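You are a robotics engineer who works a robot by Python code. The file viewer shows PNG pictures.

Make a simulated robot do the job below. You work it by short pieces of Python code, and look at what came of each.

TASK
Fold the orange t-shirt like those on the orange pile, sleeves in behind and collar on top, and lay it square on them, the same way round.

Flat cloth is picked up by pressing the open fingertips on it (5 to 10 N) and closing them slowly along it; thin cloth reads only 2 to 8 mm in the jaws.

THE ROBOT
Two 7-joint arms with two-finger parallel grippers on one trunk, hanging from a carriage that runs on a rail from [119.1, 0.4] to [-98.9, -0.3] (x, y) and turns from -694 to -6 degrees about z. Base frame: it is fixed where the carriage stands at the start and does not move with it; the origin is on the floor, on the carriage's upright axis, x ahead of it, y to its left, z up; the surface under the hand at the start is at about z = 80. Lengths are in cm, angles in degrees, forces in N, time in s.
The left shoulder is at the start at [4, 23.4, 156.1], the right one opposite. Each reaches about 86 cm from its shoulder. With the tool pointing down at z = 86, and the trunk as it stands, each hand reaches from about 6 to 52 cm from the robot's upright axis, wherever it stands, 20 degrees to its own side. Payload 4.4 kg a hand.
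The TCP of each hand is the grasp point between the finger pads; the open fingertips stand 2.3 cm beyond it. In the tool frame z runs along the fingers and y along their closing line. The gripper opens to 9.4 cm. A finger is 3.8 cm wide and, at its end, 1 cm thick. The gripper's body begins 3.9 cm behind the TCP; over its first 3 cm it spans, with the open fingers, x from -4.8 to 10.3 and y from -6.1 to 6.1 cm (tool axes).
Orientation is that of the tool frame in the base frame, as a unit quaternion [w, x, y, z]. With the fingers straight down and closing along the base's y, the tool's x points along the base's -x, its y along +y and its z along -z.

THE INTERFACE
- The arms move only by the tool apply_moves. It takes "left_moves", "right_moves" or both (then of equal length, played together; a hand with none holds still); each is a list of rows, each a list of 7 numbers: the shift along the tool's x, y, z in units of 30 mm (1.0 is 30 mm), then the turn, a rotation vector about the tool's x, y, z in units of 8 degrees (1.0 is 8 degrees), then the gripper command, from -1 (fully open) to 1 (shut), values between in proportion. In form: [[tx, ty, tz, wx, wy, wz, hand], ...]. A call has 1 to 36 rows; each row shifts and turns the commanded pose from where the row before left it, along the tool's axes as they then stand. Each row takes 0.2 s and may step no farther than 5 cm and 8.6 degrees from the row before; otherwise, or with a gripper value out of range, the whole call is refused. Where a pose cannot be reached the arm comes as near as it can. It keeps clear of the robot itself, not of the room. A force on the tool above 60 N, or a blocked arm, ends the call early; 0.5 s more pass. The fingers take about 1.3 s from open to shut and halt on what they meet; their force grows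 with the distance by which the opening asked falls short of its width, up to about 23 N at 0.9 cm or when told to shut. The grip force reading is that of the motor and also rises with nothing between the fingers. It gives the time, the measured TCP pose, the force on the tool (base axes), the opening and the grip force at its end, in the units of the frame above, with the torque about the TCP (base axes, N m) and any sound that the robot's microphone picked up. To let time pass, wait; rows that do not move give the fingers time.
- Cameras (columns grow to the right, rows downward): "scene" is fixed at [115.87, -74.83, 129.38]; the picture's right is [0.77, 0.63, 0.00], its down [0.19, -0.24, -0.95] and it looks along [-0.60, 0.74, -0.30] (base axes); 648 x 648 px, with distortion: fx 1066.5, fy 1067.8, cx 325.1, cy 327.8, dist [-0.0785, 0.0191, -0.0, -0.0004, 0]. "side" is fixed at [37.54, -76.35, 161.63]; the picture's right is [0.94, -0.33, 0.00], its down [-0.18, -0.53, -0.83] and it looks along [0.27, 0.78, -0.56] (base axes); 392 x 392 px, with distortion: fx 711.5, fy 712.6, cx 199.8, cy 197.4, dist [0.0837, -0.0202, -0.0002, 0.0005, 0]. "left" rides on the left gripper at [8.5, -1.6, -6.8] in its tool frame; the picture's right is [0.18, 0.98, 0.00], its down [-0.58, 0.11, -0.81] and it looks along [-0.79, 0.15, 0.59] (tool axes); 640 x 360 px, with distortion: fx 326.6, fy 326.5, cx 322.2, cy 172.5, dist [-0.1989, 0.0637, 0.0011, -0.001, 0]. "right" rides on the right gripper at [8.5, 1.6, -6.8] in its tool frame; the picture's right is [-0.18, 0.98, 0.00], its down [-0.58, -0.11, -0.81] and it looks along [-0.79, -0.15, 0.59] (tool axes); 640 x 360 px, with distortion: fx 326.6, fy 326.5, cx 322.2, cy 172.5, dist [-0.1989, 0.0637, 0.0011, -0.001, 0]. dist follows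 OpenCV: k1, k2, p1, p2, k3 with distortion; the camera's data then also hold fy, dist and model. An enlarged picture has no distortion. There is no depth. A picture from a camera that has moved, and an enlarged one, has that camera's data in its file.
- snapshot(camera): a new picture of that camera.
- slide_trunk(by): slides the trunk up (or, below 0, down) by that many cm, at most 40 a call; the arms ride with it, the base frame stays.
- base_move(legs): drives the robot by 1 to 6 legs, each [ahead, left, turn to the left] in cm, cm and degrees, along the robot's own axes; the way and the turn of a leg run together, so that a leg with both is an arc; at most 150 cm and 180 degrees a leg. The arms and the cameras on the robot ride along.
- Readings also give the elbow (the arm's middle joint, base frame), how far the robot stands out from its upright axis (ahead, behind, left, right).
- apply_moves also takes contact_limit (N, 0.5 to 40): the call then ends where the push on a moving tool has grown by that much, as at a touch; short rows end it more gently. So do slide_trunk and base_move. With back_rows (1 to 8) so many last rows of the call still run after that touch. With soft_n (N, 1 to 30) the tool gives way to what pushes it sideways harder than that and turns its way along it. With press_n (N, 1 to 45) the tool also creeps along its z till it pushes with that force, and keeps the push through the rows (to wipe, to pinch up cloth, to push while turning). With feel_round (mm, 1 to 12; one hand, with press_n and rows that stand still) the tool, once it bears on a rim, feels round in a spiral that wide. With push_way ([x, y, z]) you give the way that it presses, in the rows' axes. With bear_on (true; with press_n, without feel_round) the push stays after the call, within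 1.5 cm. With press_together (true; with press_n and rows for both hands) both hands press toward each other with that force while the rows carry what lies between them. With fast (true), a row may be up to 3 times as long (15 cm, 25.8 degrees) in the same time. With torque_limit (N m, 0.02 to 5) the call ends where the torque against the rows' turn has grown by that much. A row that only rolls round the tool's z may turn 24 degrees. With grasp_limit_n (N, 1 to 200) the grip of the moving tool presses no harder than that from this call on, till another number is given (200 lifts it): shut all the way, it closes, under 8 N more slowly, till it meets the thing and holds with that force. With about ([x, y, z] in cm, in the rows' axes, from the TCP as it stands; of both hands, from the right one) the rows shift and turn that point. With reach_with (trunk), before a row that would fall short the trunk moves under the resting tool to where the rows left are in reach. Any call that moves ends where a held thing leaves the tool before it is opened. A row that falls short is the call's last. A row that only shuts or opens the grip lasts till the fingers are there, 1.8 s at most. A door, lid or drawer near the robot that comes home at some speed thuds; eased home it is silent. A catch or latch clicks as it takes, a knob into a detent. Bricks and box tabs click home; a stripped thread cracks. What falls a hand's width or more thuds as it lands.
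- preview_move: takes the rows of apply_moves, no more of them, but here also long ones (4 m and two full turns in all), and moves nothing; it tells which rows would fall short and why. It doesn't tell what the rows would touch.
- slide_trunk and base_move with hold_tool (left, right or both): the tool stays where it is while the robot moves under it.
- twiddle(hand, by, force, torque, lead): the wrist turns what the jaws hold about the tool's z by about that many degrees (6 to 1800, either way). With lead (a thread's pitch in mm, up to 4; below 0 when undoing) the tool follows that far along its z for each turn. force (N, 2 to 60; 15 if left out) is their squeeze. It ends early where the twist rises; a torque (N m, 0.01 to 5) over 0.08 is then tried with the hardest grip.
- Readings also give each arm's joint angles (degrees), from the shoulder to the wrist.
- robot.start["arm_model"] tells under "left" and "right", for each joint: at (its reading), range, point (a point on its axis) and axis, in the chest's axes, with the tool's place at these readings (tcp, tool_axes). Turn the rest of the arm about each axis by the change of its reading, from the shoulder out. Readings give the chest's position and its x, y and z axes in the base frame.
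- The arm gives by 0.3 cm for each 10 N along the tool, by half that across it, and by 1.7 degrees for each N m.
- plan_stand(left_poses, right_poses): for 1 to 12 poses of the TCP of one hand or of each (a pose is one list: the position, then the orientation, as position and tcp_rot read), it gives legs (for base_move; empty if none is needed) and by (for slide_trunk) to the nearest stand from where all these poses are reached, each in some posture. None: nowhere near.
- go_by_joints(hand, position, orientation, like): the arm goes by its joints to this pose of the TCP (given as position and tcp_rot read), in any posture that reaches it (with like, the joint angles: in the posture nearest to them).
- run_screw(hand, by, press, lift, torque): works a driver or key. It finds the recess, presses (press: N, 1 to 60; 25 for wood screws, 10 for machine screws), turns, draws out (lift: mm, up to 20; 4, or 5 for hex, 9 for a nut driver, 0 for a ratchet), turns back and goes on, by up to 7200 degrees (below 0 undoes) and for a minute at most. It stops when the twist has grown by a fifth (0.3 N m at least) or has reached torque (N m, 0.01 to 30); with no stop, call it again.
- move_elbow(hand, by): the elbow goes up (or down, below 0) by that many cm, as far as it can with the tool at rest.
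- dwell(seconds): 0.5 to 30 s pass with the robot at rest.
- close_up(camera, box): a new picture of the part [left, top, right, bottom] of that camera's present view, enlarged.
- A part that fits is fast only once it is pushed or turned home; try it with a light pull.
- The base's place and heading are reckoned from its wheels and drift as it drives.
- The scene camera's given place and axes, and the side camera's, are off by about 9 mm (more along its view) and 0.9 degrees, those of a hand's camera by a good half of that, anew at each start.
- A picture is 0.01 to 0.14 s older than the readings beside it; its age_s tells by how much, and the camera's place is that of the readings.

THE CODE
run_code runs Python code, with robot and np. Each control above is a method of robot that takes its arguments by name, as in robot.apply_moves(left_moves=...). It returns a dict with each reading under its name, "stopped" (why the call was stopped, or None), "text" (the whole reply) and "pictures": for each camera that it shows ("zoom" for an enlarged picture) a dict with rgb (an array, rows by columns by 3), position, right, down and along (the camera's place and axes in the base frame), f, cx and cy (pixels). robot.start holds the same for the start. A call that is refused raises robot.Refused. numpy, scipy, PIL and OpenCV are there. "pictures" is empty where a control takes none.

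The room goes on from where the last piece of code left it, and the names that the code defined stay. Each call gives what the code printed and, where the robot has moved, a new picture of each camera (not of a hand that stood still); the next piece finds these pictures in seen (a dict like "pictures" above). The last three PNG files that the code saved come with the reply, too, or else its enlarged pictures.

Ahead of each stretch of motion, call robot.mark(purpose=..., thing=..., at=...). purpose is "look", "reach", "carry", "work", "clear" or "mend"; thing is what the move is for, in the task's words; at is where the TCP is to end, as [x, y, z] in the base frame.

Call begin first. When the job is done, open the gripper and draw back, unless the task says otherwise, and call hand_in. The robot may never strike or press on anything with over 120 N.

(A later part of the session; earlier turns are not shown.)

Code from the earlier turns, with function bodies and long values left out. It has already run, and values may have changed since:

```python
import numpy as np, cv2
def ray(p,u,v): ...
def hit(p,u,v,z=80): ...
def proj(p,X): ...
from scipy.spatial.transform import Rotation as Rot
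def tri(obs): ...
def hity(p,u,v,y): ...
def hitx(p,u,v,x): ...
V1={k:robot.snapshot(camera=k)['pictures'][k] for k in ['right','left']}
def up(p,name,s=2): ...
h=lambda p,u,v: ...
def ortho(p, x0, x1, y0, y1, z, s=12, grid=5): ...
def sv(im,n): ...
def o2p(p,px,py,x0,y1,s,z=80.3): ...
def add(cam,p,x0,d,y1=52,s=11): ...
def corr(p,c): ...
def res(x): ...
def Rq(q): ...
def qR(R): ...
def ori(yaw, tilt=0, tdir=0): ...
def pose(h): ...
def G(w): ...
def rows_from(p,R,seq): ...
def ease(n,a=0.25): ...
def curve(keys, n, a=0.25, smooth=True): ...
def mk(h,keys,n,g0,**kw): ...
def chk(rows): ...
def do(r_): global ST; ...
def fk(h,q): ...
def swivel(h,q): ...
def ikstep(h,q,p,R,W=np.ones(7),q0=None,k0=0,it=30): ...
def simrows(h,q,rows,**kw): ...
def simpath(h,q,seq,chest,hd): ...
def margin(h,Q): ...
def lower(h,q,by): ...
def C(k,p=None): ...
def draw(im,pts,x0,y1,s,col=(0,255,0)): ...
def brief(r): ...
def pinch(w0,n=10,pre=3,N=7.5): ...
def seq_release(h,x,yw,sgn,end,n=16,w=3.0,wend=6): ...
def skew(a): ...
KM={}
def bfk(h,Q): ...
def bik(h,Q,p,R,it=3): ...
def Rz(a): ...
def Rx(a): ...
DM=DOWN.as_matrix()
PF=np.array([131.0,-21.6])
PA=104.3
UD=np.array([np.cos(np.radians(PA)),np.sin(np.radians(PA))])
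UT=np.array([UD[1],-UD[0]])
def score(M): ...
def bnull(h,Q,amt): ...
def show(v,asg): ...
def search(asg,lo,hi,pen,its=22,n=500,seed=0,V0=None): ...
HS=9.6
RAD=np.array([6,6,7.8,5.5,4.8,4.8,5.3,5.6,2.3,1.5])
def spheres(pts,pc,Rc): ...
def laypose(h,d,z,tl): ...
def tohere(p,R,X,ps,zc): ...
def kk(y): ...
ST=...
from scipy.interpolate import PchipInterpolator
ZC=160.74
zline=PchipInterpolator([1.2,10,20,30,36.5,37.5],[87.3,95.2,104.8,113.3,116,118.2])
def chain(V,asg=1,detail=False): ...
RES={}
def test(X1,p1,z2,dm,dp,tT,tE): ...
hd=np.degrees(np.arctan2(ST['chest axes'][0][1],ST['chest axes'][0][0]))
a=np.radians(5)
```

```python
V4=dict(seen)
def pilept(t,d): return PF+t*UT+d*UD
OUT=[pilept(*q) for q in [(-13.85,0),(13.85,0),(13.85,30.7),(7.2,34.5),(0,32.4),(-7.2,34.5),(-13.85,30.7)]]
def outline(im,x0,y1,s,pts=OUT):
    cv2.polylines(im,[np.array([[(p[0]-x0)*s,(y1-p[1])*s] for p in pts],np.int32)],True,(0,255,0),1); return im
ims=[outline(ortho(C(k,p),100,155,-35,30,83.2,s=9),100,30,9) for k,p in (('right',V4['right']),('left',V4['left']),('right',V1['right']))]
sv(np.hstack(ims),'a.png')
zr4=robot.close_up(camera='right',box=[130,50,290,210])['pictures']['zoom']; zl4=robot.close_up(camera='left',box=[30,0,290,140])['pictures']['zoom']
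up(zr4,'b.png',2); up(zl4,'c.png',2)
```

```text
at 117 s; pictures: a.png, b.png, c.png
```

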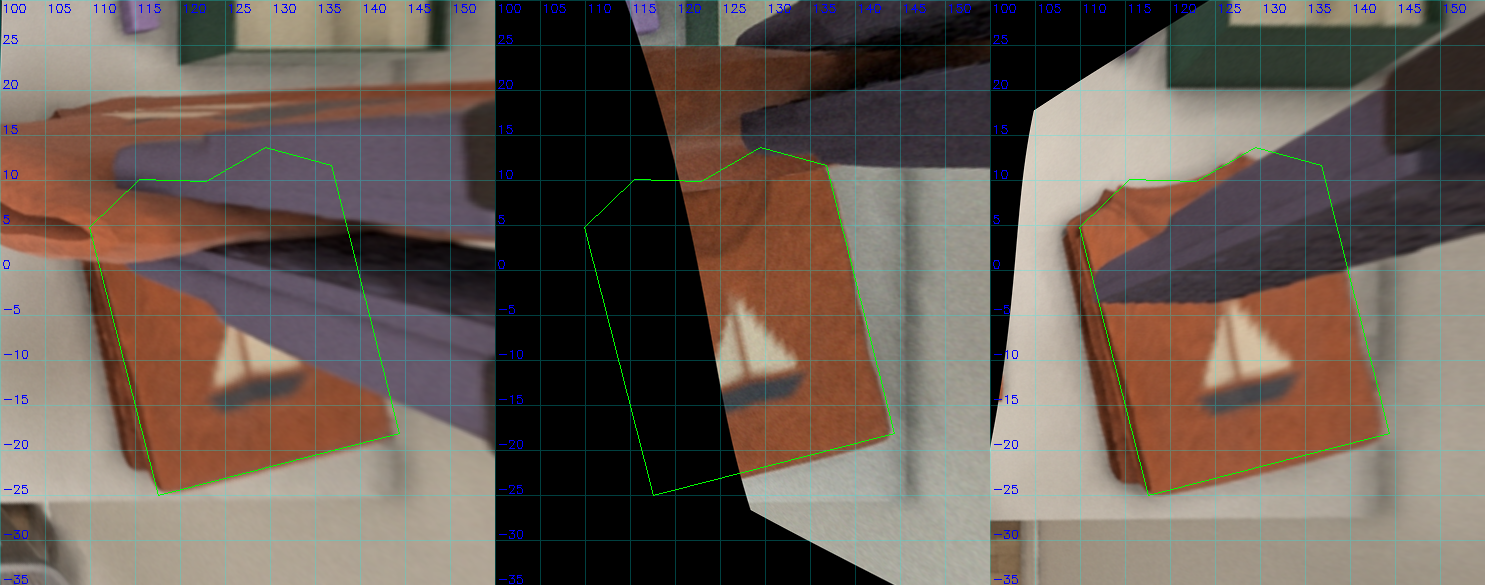

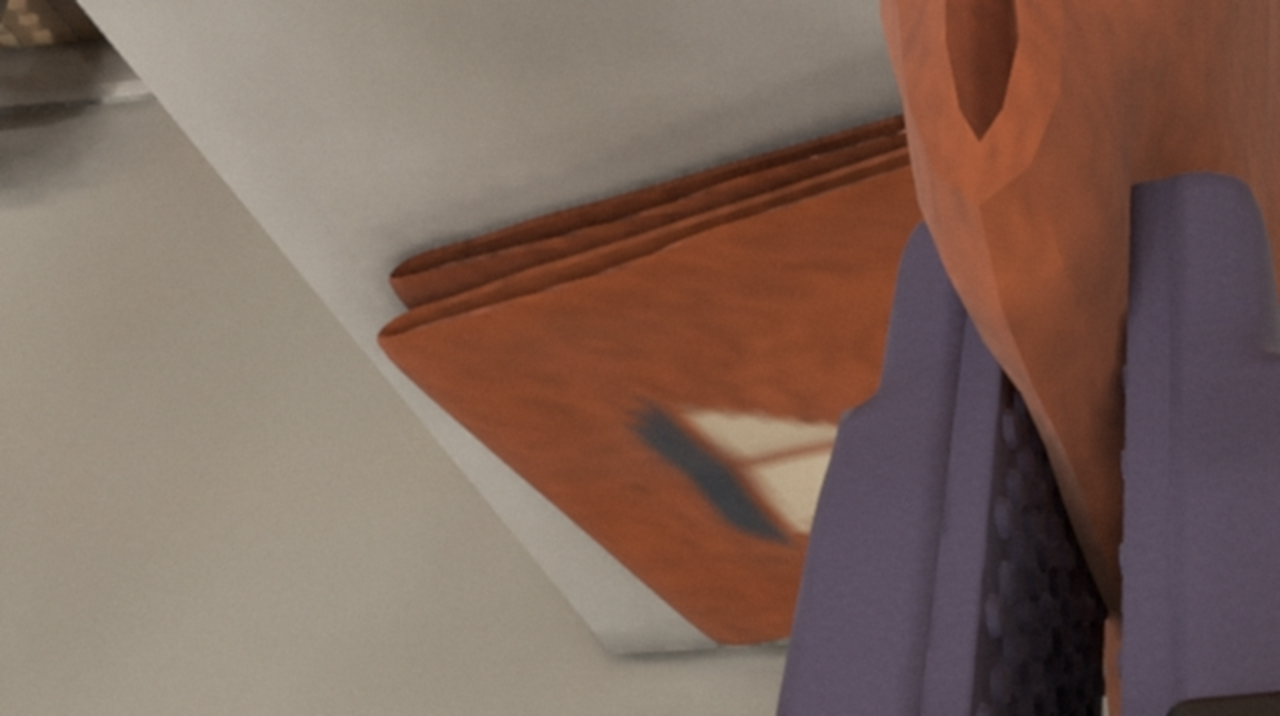

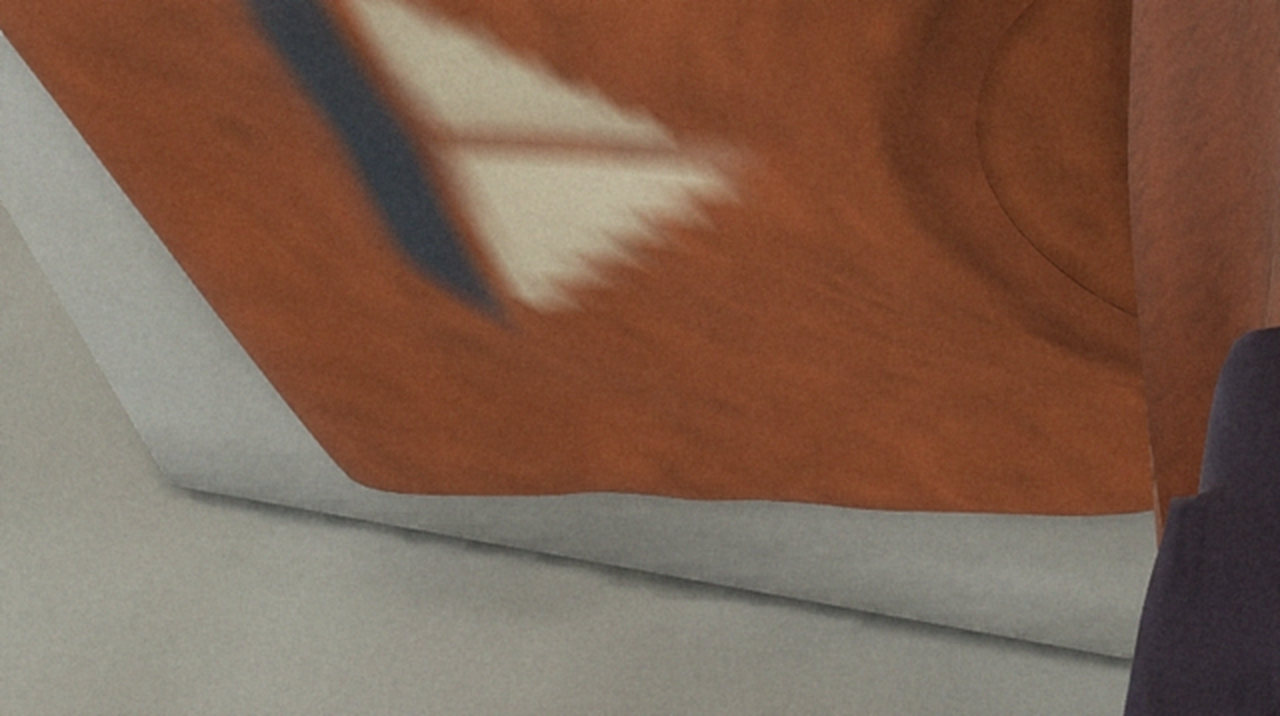

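```python
PF=np.array([131.0,-21.6])-0.15*UT-0.15*UD; HS=9.5
OUT=[pilept(*q) for q in [(-13.75,0),(13.75,0),(13.75,30.7),(7.2,34.5),(0,32.4),(-7.2,34.5),(-13.75,30.7)]]
hd=np.radians(4.72); D=111-ST['chest position'][0]
r=robot.base_move(legs=[[float(D*np.cos(hd)),float(-D*np.sin(hd)),0]]); ST=dict(r); brief(r); print(r['chest position'],r['chest axes'][0],r['stands out'])
def laykeys(h,ds,tT=0,tE=23):
    return [laypose(h,d,z if z else float(zline(d)),tE+(tT-tE)*max(d,0)/37.5)+(1,) for d,z in ds]
ds=[(37.0,117.6),(35.3,115.4),(30,None),(22,None),(15,None)]
L=mk('left',laykeys('left',ds),26,1); Rr=mk('right',laykeys('right',ds),26,1)
print(chk(L),chk(Rr),robot.preview_move(left_moves=L,right_moves=Rr)['text'])
for h_ in ('left','right'):
    p_,_=pose(h_); print(h_,'t,d now',(p_[:2]-PF)@UT,(p_[:2]-PF)@UD)
for h_,rows in (('left',L),('right',Rr)):
    Q=simrows(h_,ST[h_+'_joint angles'],rows); Rc=Rot.from_matrix(np.array(ST['chest axes']).T)
    el=np.array([Rc.apply(fk(h_,q)[2][3])+ST['chest position'] for q in Q]); print(h_,Q[-1],margin(h_,Q),el.max(0))
```

```text
t 118.5 stop None
  left [129.37, 13.75, 118.34] F [-0.6, 0.7, -0.8] w 0.79 18.6 elb [104.9, 33.2, 125.3] q [-15.4, 18.2, -38.9, 135.4, 4.0, -112.1, 43.9]
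  right [110.49, 12.21, 118.24] F [-1.5, 0.3, 0.9] w 0.82 23.0 elb [99.8, -17.9, 127.6] q [-27.8, -4.9, -74.2, 112.7, -29.0, -107.1, 63.1]
[110.88, 0.36, 160.8] [0.9966, 0.0823, 0.0] [27.0, 20.0, 41.0, 30.0]
(np.float64(1.7200787204752468), np.float64(2.8714867782422315)) (np.float64(1.7489599717796223), np.float64(2.8901015823876213)) every row is in reach
left t,d now 7.301919457555767 34.80731449597091
right t,d now -11.373476030998962 37.978371629809715
left [  0.32 -11.39 -49.4   70.84 -13.85 -91.81  61.35] [ 49.  12.  98.   8. 150.   3. 111.] [115.97  33.87 125.51]
right [-21.73  31.32 -56.29 108.5    7.24 -60.38  48.8 ] [ 39.  18.  73.  24. 135.   7. 110.] [107.52 -17.83 129.18]
at 119 s; pictures: scene, right, left, side
```

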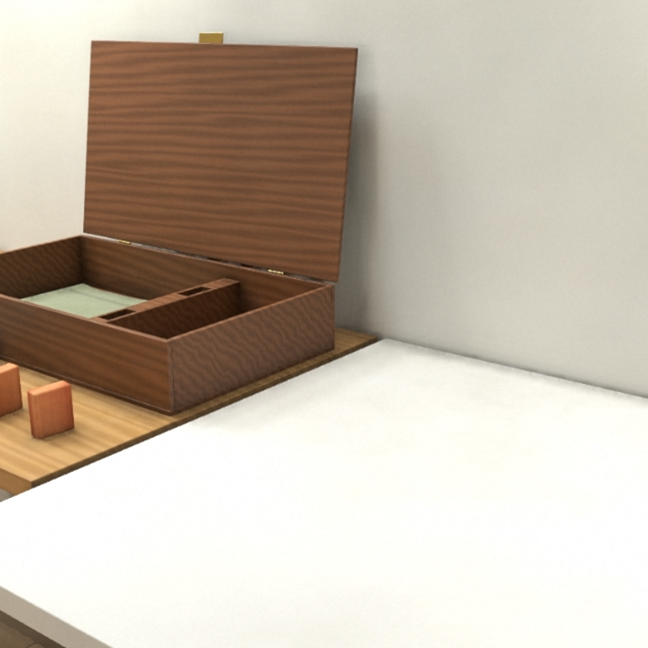

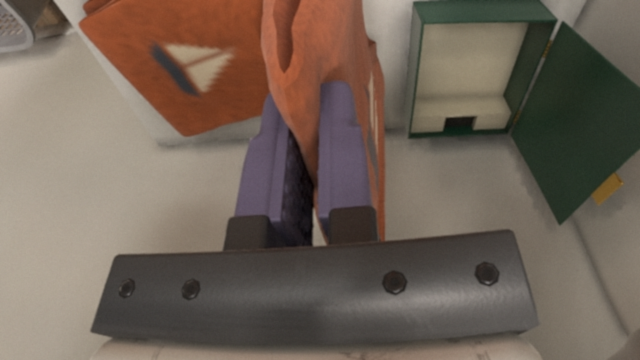

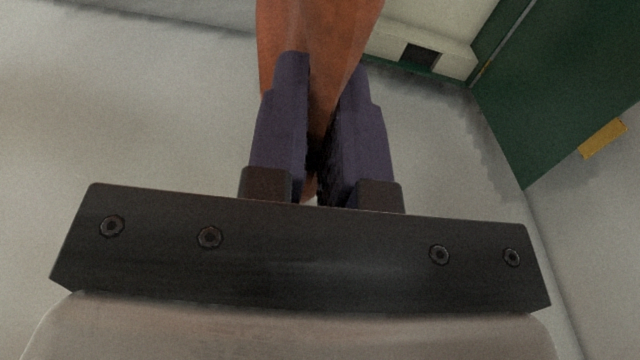

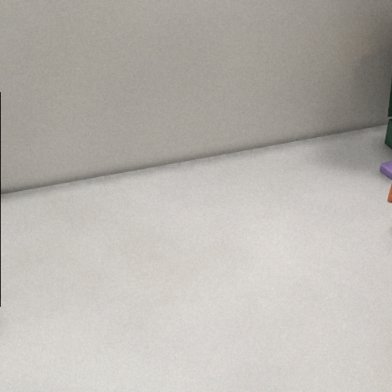

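```python
def pairpose(h,k):
    t,d,z,yo,tl=k; sg=1 if h=='left' else -1; a=np.radians(PA-90+yo)
    c=PF+t*UT+d*UD+sg*HS*np.array([np.cos(a),np.sin(a)])
    return np.array([c[0],c[1],z]),ori(PA-90+yo,tl,PA-180+yo)
def pairnow():
    pl,Rl=pose('left'); pr,Rr_=pose('right'); c=(pl+pr)/2; v=pl-pr
    b=(Rl.apply([0,0,-1])+Rr_.apply([0,0,-1]))/2
    return np.array([(c[:2]-PF)@UT,(c[:2]-PF)@UD,c[2],np.degrees(np.arctan2(v[1],v[0]))-(PA-90),np.degrees(np.arctan2(-b[:2]@UD,b[2]))])
def pairrows(keys,n,g=1,a=.2):
    K=np.array([pairnow()]+[list(k) for k in keys],float)
    dd=np.linalg.norm(np.diff(K,axis=0)*[1,1,1,.35,.1],axis=1); u=np.r_[0,np.cumsum(dd)]/dd.sum()
    S=PchipInterpolator(u,K)(np.clip(ease(n,a),0,1))
    return [rows_from(*pose(h),[pairpose(h,k)+(g,) for k in S]) for h in ('left','right')]
print(pairnow())
L,Rr=pairrows([(0,37.6,117.9,0,0),(0,37.2,115.4,0,0),(0,30,113.3,0,3),(0,22,106.5,0,8),(0,15,100,0,13)],28)
t=robot.preview_move(left_moves=L,right_moves=Rr)['text']; print(chk(L),chk(Rr),t)
if t.startswith('every'):
    robot.mark(purpose='carry',thing='folded orange t-shirt onto the orange pile',at=[float(v) for v in pairpose('left',(0,1.2,87.3,0,0))[0]])
    r=robot.apply_moves(left_moves=L,right_moves=Rr); ST=dict(r); brief(r); print(pairnow())
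```

```text
[ -2.04  36.39 118.29  -9.64   0.15]
(np.float64(1.7062467833180028), np.float64(2.6472890451031663)) (np.float64(1.706246783317999), np.float64(2.6472890451031663)) every row is in reach
t 125.7 stop None
  left [136.45, -4.85, 100.01] F [-2.4, 0.6, 0.4] w 0.79 17.9 elb [117.2, 15.9, 124.4] q [2.7, -9.2, -53.7, 71.3, -8.8, -92.0, 64.6]
  right [118.05, -9.56, 99.98] F [-2.6, -0.2, 0.4] w 0.8 22.9 elb [105.8, -39.8, 129.2] q [-24.7, 29.2, -52.0, 108.6, 6.4, -62.0, 44.8]
[  0.07  15.03 100.     0.06  12.87]
at 126 s; pictures: scene, right, left, side
```

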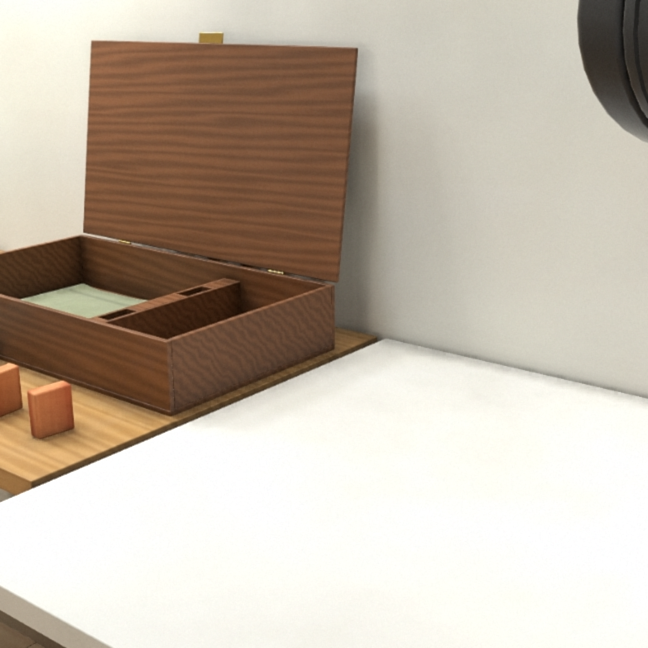

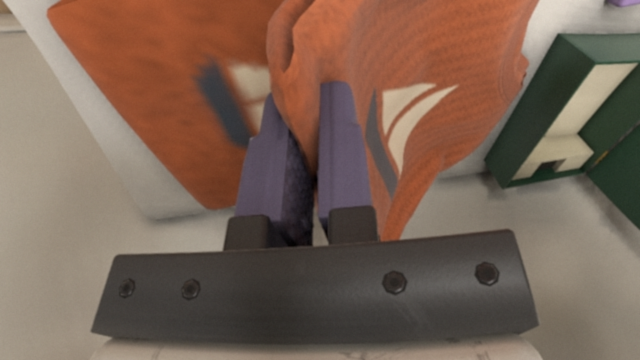

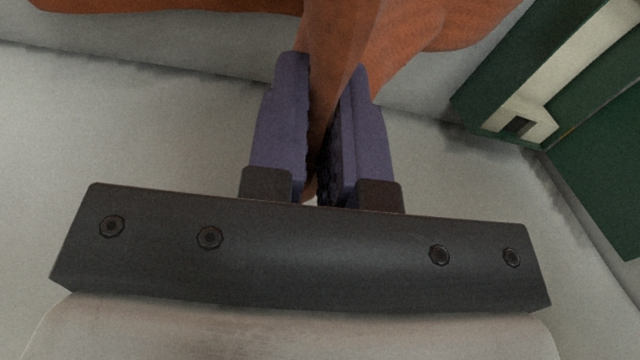

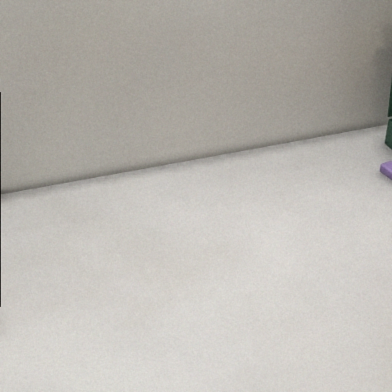

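```python
ims=[outline(ortho(C(k),100,155,-35,30,85,s=11),100,30,11) for k in ('right','left')]
sv(np.hstack(ims),'a.png')
z=robot.close_up(camera='right',box=[330,0,590,240])['pictures']['zoom']; up(z,'b.png',2)
def test2(dp,dz,tE,dX=0):
    ch=np.array(ST['chest position']); hd=np.degrees(np.arctan2(ST['chest axes'][0][1],ST['chest axes'][0][0])); rows={}; info={}
    k0=pairnow()
    for h in ('left','right'):
        K=[];STN=[]
        for f in np.linspace(0,1,7)[1:]: K.append(pairpose(h,k0)); STN.append((ch[0],hd+dp*f,ch[2]))
        if dz:
            for f in (.5,1): K.append(pairpose(h,k0)); STN.append((ch[0],hd+dp,ch[2]+dz*f))
        for k in [(0,11,96,0,16),(0,6,91,0,(16+tE)/2),(0,1.2,87.3,0,tE),(0,0,86.8,0,tE),(0,-3,91,0,tE)]: K.append(pairpose(h,k)); STN.append((ch[0],hd+dp,ch[2]+dz))
        rel=[tohere(*k,*s) for k,s in zip(K,STN)]
        rows[h]=rows_from(*pose(h),[(a,b,1) for a,b in rel])
        q=np.array(ST[h+'_joint angles']); QQ=[];ex=[]
        for k,s in zip(K,STN):
            Rs=Rot.from_euler('z',s[1],degrees=True); c=np.array([s[0],.3,s[2]])
            q=ikstep(h,q,Rs.inv().apply(k[0]-c),Rs.inv()*k[1]); QQ.append(q); ex.append(Rs.apply(fk(h,q)[2][3])+c)
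        info[h]=(margin(h,np.array(QQ)),np.max(ex,0)[:2].round())
    return info,robot.preview_move(left_moves=rows['left'],right_moves=rows['right'])['text'][:110]
for v in [(-55,0,20),(-60,0,23),(-42,-9,25),(-45,-8,28),(0,-15,20)]: print(v,*test2(*v))
```

```text
(-55, 0, 20) {'left': (array([ 47.,  13.,  98.,  14., 156.,  20.,  82.]), array([136.,  22.])), 'right': (array([ 46.,  33.,  74.,  36., 117.,  36., 134.]), array([102., -25.]))} every row is in reach
(-60, 0, 23) {'left': (array([ 44.,  16.,  99.,  22., 156.,  20.,  80.]), array([137.,  22.])), 'right': (array([ 47.,  28.,  72.,  37., 114.,  35., 135.]), array([102., -23.]))} every row is in reach
(-42, -9, 25) {'left': (array([ 53.,   9.,  97.,  32., 156.,   5.,  86.]), array([133.,  22.])), 'right': (array([ 45.,  45.,  79.,  26., 112.,  25., 132.]), array([103., -29.]))} every row is in reach
(-45, -8, 28) {'left': (array([ 52.,  10.,  97.,  33., 156.,   7.,  85.]), array([134.,  22.])), 'right': (array([ 45.,  44.,  78.,  28., 108.,  26., 133.]), array([103., -28.]))} every row is in reach
(0, -15, 20) {'left': (array([ -775.,   -86., -1632., -2501.,   130.,  -179.,   -91.]), array([130.,  17.])), 'right': (array([ 36.,  52.,  95.,   7., 128.,  30., 123.]), array([112., -40.]))} left hand would fall short: row 11, 12, 13 (row 11: the arm would meet the robot's body; short by 6.1 cm and 2
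at 126 s; pictures: scene, side, a.png, b.png
```

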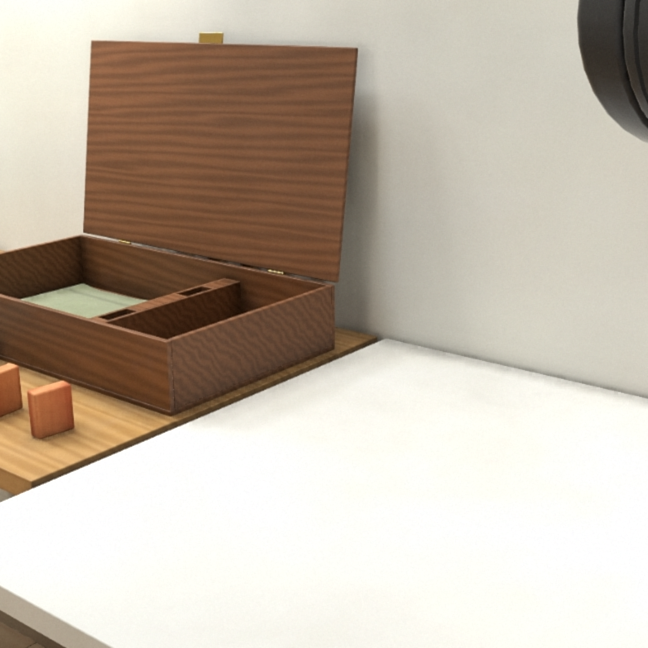

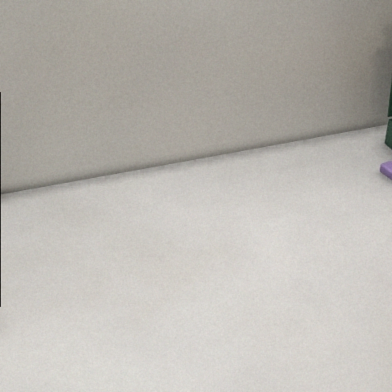

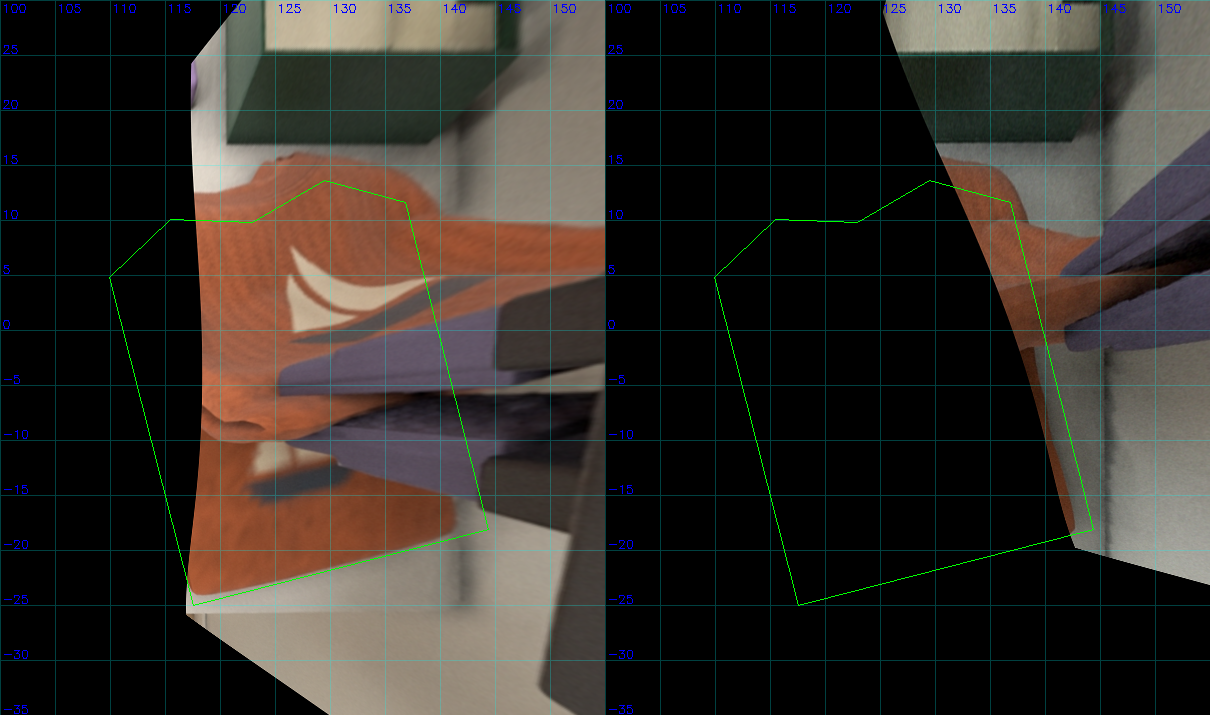

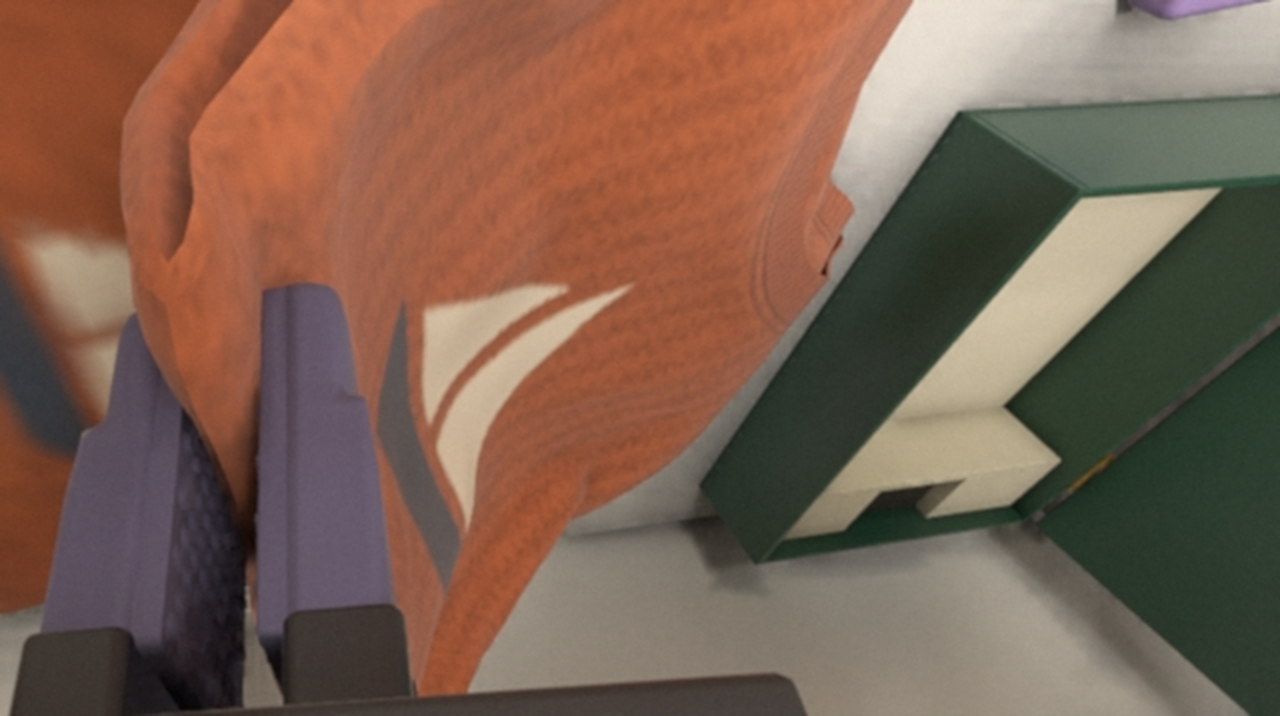

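```python
r=robot.base_move(legs=[[0,0,-42]],hold_tool='both'); ST=dict(r); brief(r); print(pairnow(),r['chest position'],r['chest axes'][0])
if not r['stopped'] and r['left_elbow'][0]<134.5:
    r=robot.base_move(legs=[[0,0,-18]],hold_tool='both'); ST=dict(r); brief(r); print(pairnow(),r['chest position'],r['chest axes'][0])
```

```text
t 132.2 stop None
  left [136.42, -4.86, 99.98] F [-2.7, 0.1, -0.6] w 0.79 18.5 elb [125.3, 21.1, 123.6] q [-11.8, 5.2, -29.9, 94.5, -3.2, -94.2, 82.0]
  right [117.98, -9.55, 99.97] F [-3.5, 1.7, -0.3] w 0.8 22.3 elb [92.1, -29.3, 125.0] q [-3.6, 22.3, -68.0, 101.0, 17.8, -75.7, 14.3]
[ 0.02 15.04 99.97 -0.03 12.81] [110.86, 0.36, 160.78] [0.7968, -0.6042, -0.0001]
t 135.3 stop None
  left [136.39, -4.81, 99.98] F [0.2, -0.2, -0.1] w 0.79 17.8 elb [129.3, 22.1, 125.2] q [-22.1, 7.9, -18.6, 102.2, 0.3, -91.3, 89.6]
  right [117.98, -9.55, 99.9] F [-1.4, 1.9, -0.3] w 0.8 22.8 elb [88.9, -22.9, 124.1] q [2.6, 16.7, -74.5, 95.9, 20.2, -79.9, 2.1]
[ 0.01 15.07 99.94  0.14 12.75] [110.86, 0.36, 160.78] [0.5725, -0.8199, -0.0002]
at 136 s; pictures: scene, side
```

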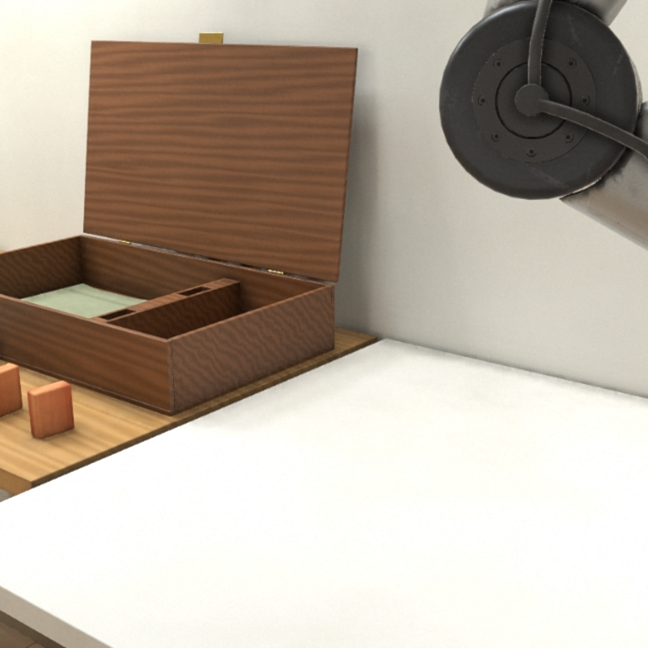

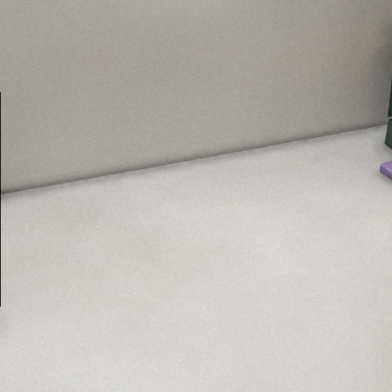

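```python
L,Rr=pairrows([(0,10.5,95.8,0,16),(0,5.5,90.8,0,21),(0,1.6,87.4,0,25)],16)
t=robot.preview_move(left_moves=L,right_moves=Rr)['text']; print(chk(L),chk(Rr),t)
Rc=Rot.from_matrix(np.array(ST['chest axes']).T); Q=simrows('left',ST['left_joint angles'],L)
el=np.array([Rc.apply(fk('left',q)[2][3])+ST['chest position'] for q in Q]); print(Q[-1],el.max(0))
if t.startswith('every') and el[:,0].max()<139:
    r=robot.apply_moves(left_moves=L,right_moves=Rr); ST=dict(r); brief(r); print(pairnow())
```

```text
(np.float64(1.3478406848782547), np.float64(1.029396939433511)) (np.float64(1.3433754061281578), np.float64(1.029396939433511)) every row is in reach
[ 15.39  -5.74 -19.4   32.61  -0.25 -73.97  89.8 ] [135.71  21.64 125.73]
t 139.2 stop None
  left [139.72, -17.8, 87.45] F [-1.2, 4.2, 0.6] w 0.79 18.9 elb [135.6, -2.6, 125.7] q [15.1, -5.9, -18.3, 33.2, -1.0, -74.4, 89.4]
  right [121.28, -22.5, 87.39] F [-1.7, 4.4, 2.9] w 0.82 23.1 elb [99.8, -26.2, 125.0] q [15.7, 5.6, -65.5, 47.0, 48.6, -61.9, -34.4]
[ 0.02  1.68 87.42 -0.   25.02]
at 139 s; pictures: scene, right, left, side
```

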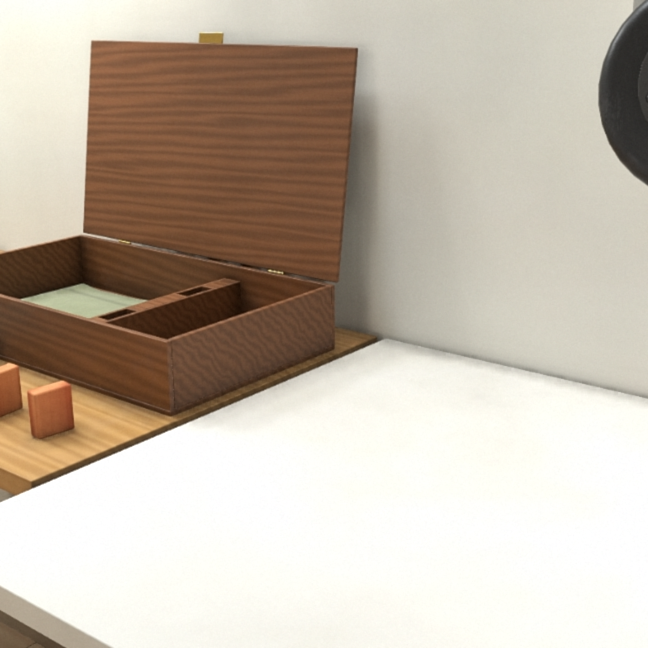

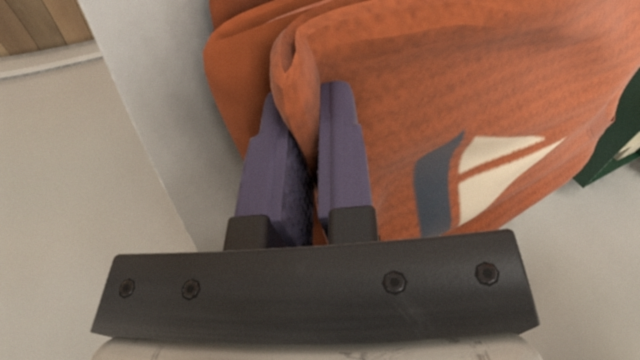

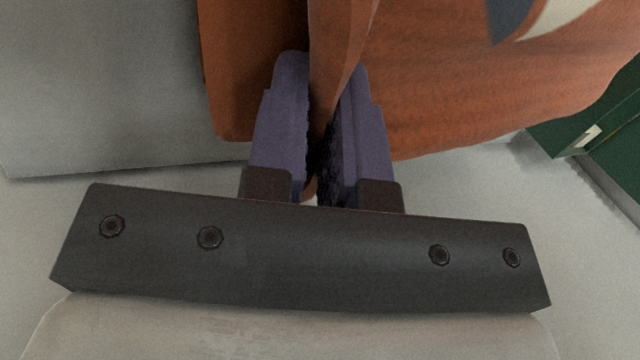

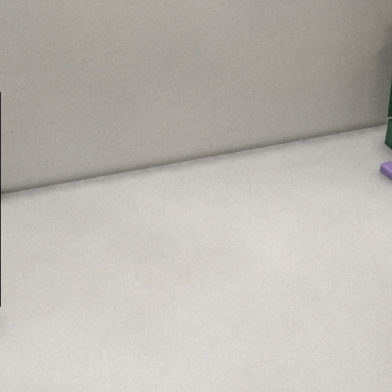

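```python
cR=C('right'); cL=C('left')
def td(X): return np.array([(X[:2]-PF)@UT,(X[:2]-PF)@UD,X[2]])
X,e=tri([(cR,460,226),(cL,519,40)]); print('sail far corner',td(X),e)
for zz in (85,86,87):
    print(zz,'tip',td(hit(cR,566,137,zz)),'near sail',td(hit(cR,474,136,zz)),'near hull',td(hit(cR,465,131,zz)),'far edge',td(hit(cL,420,155,zz)),td(hit(cL,520,130,zz)),td(hit(cL,610,100,zz)))
print('pile corners',td(hit(cR,204,55,82.8)),td(hit(cL,217,139,83.0)),td(hit(cL,198,5,82.8)))
a=robot.close_up(camera='right',box=[180,0,420,180])['pictures']['zoom']; up(a,'a.png',2)
b=robot.close_up(camera='right',box=[440,20,640,240])['pictures']['zoom']; up(b,'b.png',2)
c=robot.close_up(camera='left',box=[370,0,640,180])['pictures']['zoom']; up(c,'c.png',2)
```

```text
sail far corner [ 6.28 11.19 86.53] [np.float64(0.15), np.float64(0.15)]
85 tip [ 5.69 25.41 85.  ] near sail [-2.57 11.88 85.  ] near hull [-3.57 10.95 85.  ] far edge [16.13 11.71 85.  ] [16.77 24.22 85.  ] [16.02 43.19 85.  ]
86 tip [ 3.06 22.66 86.  ] near sail [-4.29 10.62 86.  ] near hull [-5.18  9.8  86.  ] far edge [14.32  9.97 86.  ] [14.89 20.95 86.  ] [14.22 37.61 86.  ]
87 tip [ 0.44 19.91 87.  ] near sail [-6.01  9.36 87.  ] near hull [-6.79  8.64 87.  ] far edge [12.52  8.23 87.  ] [13.   17.68 87.  ] [12.43 32.02 87.  ]
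pile corners [-12.55  -0.31  82.8 ] [13.02 -0.75 83.  ] [ 6.57 -1.06 82.8 ]
at 139 s; pictures: a.png, b.png, c.png
```

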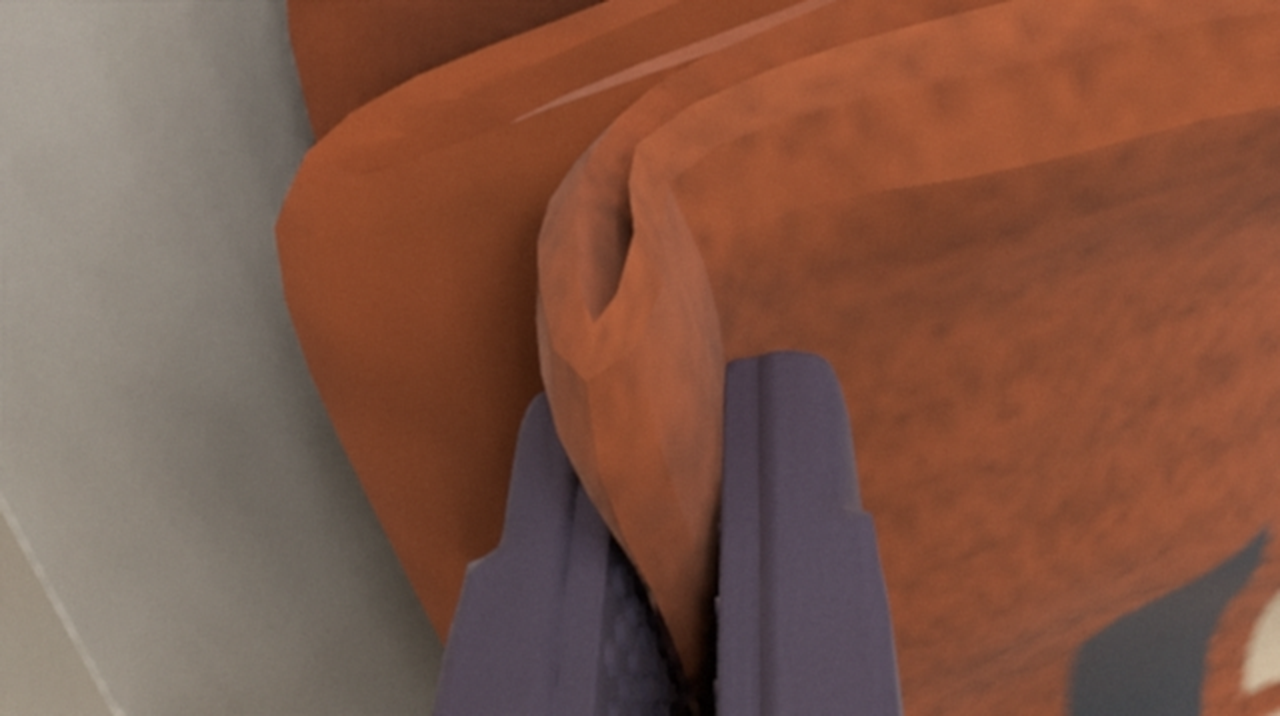

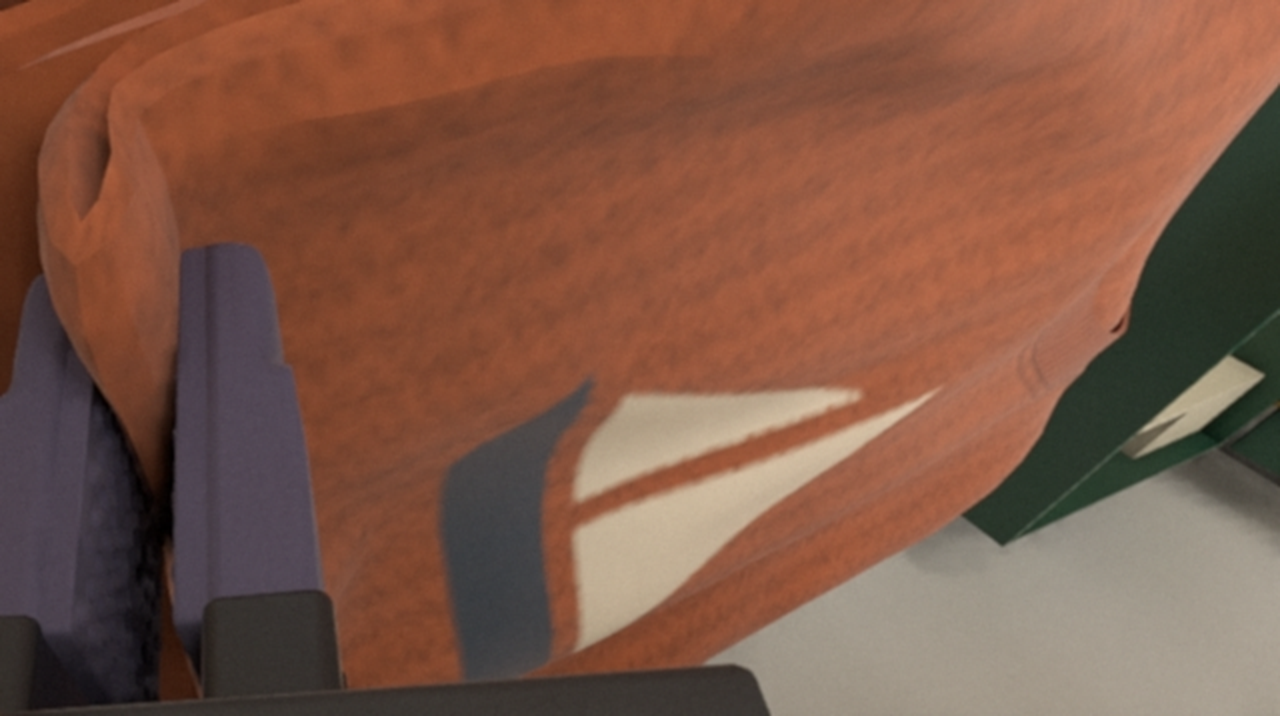

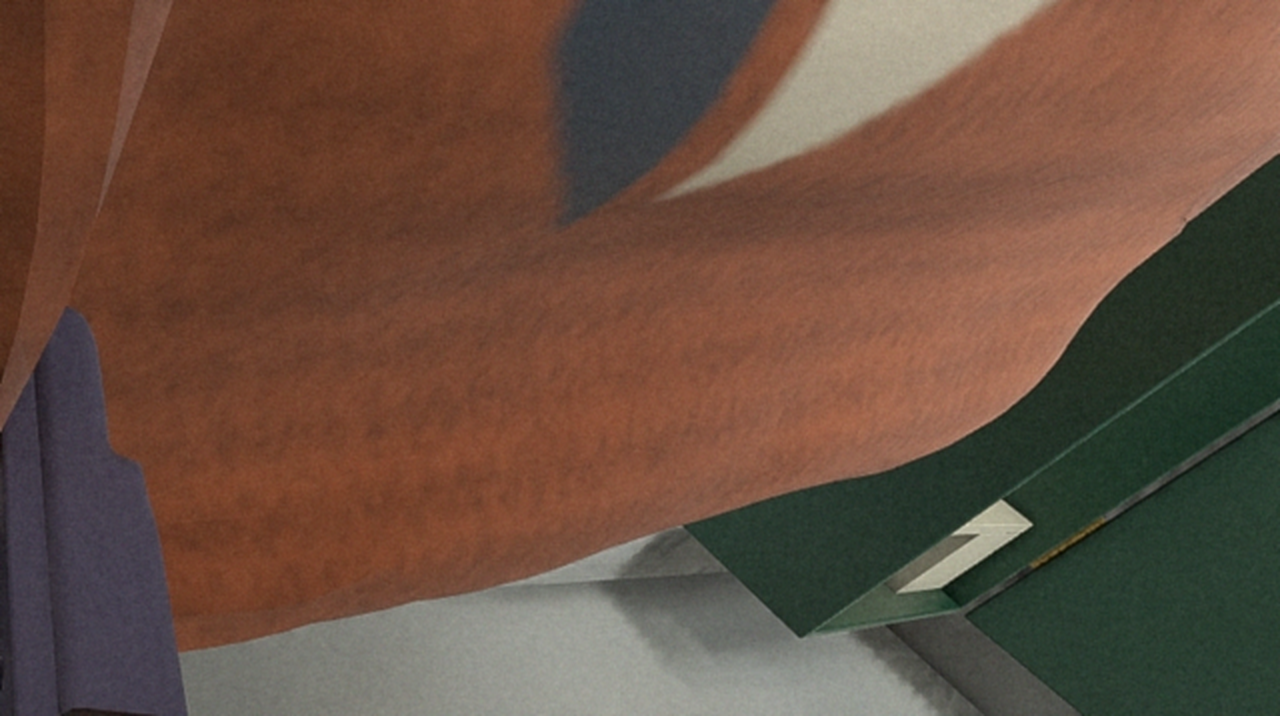

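```python
L,Rr=pairrows([(-0.1,0.6,87.3,0,26)],4)
L+=[[0,0,0,0,0,0,G(3.6)]]; Rr+=[[0,0,0,0,0,0,G(3.6)]]
t=robot.preview_move(left_moves=L,right_moves=Rr)['text']; print(t)
if t.startswith('every'):
    r=robot.apply_moves(left_moves=L,right_moves=Rr); ST=dict(r); brief(r); print(pairnow())
```

```text
every row is in reach
t 140.8 stop None
  left [139.87, -18.98, 87.23] F [-1.2, 1.4, 0.5] w 3.6 0.1 elb [136.5, -6.0, 127.3] q [20.8, -7.9, -18.3, 22.2, -1.2, -70.3, 89.8]
  right [121.48, -23.68, 87.29] F [-1.3, 2.1, 1.1] w 3.61 0.0 elb [100.8, -26.5, 125.3] q [17.0, 4.6, -64.6, 43.6, 50.4, -62.5, -37.2]
[-0.1   0.49 87.26  0.04 25.97]
at 141 s; pictures: scene, right, left, side
```

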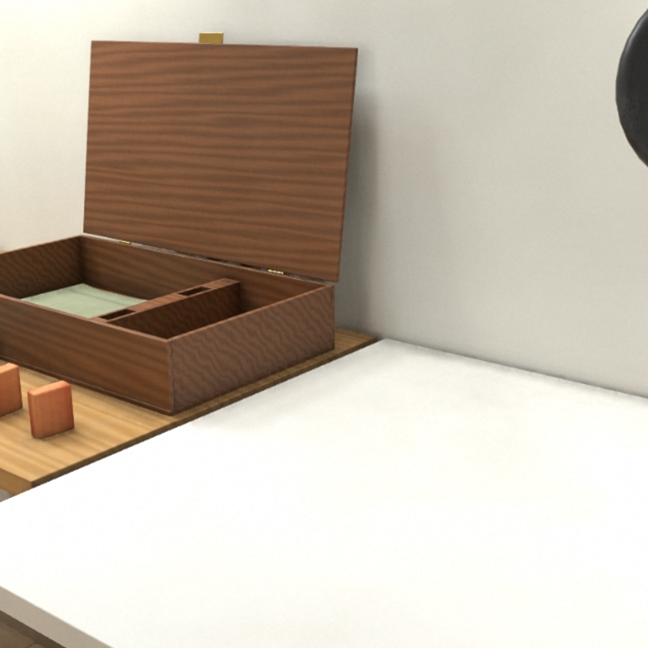

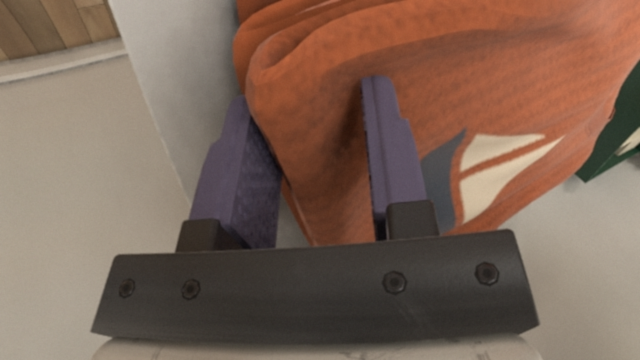

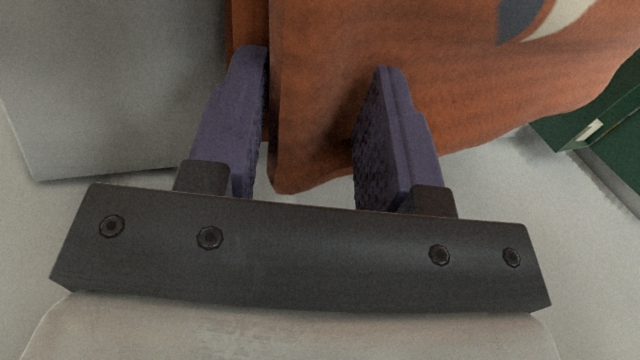

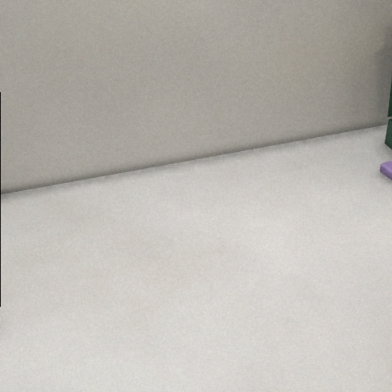

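```python
n=24
L,Rr=pairrows([(-0.1,-1.8,89.7,0,25),(-0.5,-2.2,94,0,21),(-6,4,103,0,10),(-14,14,109,0,0)],n,g=G(3.6))
for i in range(n):
    g=float(np.interp(i,[0,6,16],[G(3.6),G(3.6),-1])); L[i][6]=g; Rr[i][6]=g
t=robot.preview_move(left_moves=L,right_moves=Rr)['text']; print(chk(L),t)
Rc=Rot.from_matrix(np.array(ST['chest axes']).T); Q=simrows('left',ST['left_joint angles'],L)
el=np.array([Rc.apply(fk('left',q)[2][3])+ST['chest position'] for q in Q]); print(Q[-1],margin('left',Q),el.max(0))
if t.startswith('every') and el[:,0].max()<139:
    robot.mark(purpose='clear',thing='folded orange t-shirt',at=[float(v) for v in pairpose('left',(-14,14,109,0,0))[0]])
    r=robot.apply_moves(left_moves=L,right_moves=Rr); ST=dict(r); brief(r)
```

```text
(np.float64(1.8381421380895215), np.float64(1.7689731020671924)) every row is in reach
[-30.59   0.16 -34.67 117.7  -16.68 -91.59  99.63] [ 35.  15. 112.  21. 147.  18.  72.] [136.5   23.34 127.35]
t 146.1 stop None
  left [123.16, -9.33, 109.03] F [0.5, 0.8, -1.2] w 9.38 0.1 elb [122.0, 23.3, 127.0] q [-29.8, 1.0, -35.4, 117.7, -16.0, -92.2, 100.5]
  right [104.78, -13.97, 109.07] F [-0.3, 0.8, 0.7] w 9.37 0.0 elb [75.3, -27.1, 130.0] q [-4.8, 39.4, -76.6, 126.7, 3.8, -87.4, 10.4]
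at 146 s; pictures: scene, right, left, side
```

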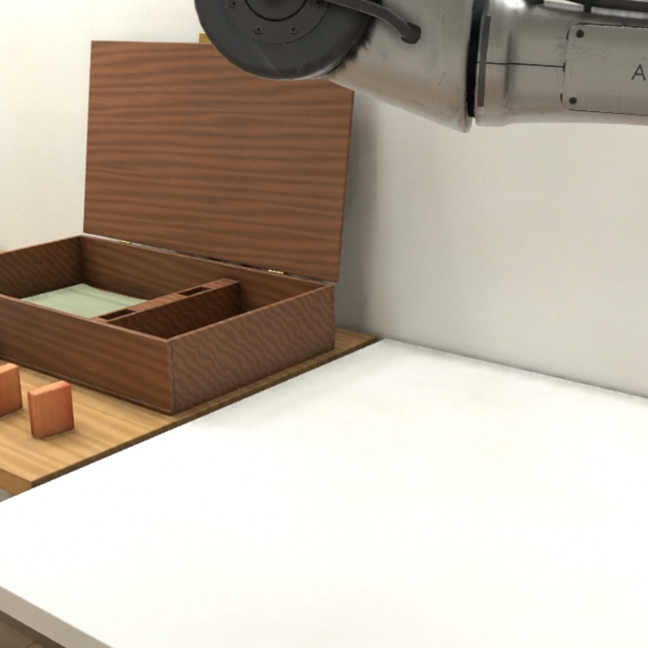

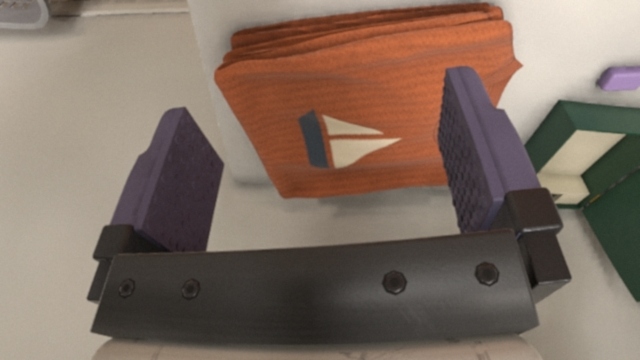

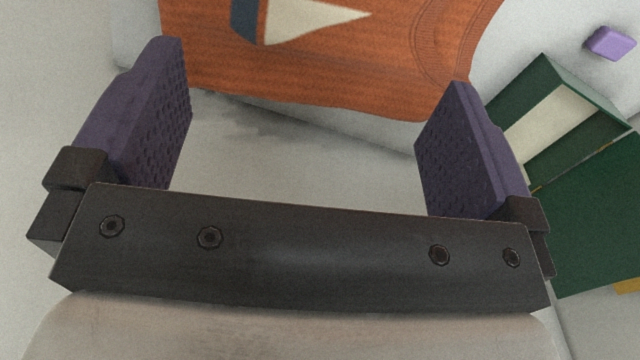

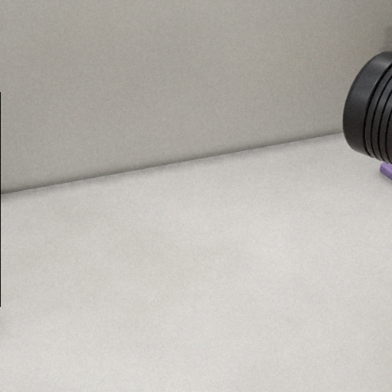

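```python
cR=C('right'); cL=C('left')
for n,a,b in [('tip',(402,139),(371,14)),('sail far',(335,168),(264,44))]:
    X,e=tri([(cR,*a),(cL,*b)]); print(n,td(X),e)
ims=[outline(ortho(c_,100,155,-35,25,86.0,s=11),100,25,11) for c_ in (cR,cL)]
sv(np.hstack(ims),'a.png')
b=robot.close_up(camera='right',box=[200,0,540,210])['pictures']['zoom']; up(b,'b.png',2)
c=robot.close_up(camera='left',box=[300,0,540,140])['pictures']['zoom']; up(c,'c.png',2)
```

```text
tip [ 0.89 19.91 87.  ] [np.float64(0.09), np.float64(0.09)]
sail far [ 6.33 10.15 86.46] [np.float64(0.02), np.float64(0.02)]
at 146 s; pictures: a.png, b.png, c.png
```

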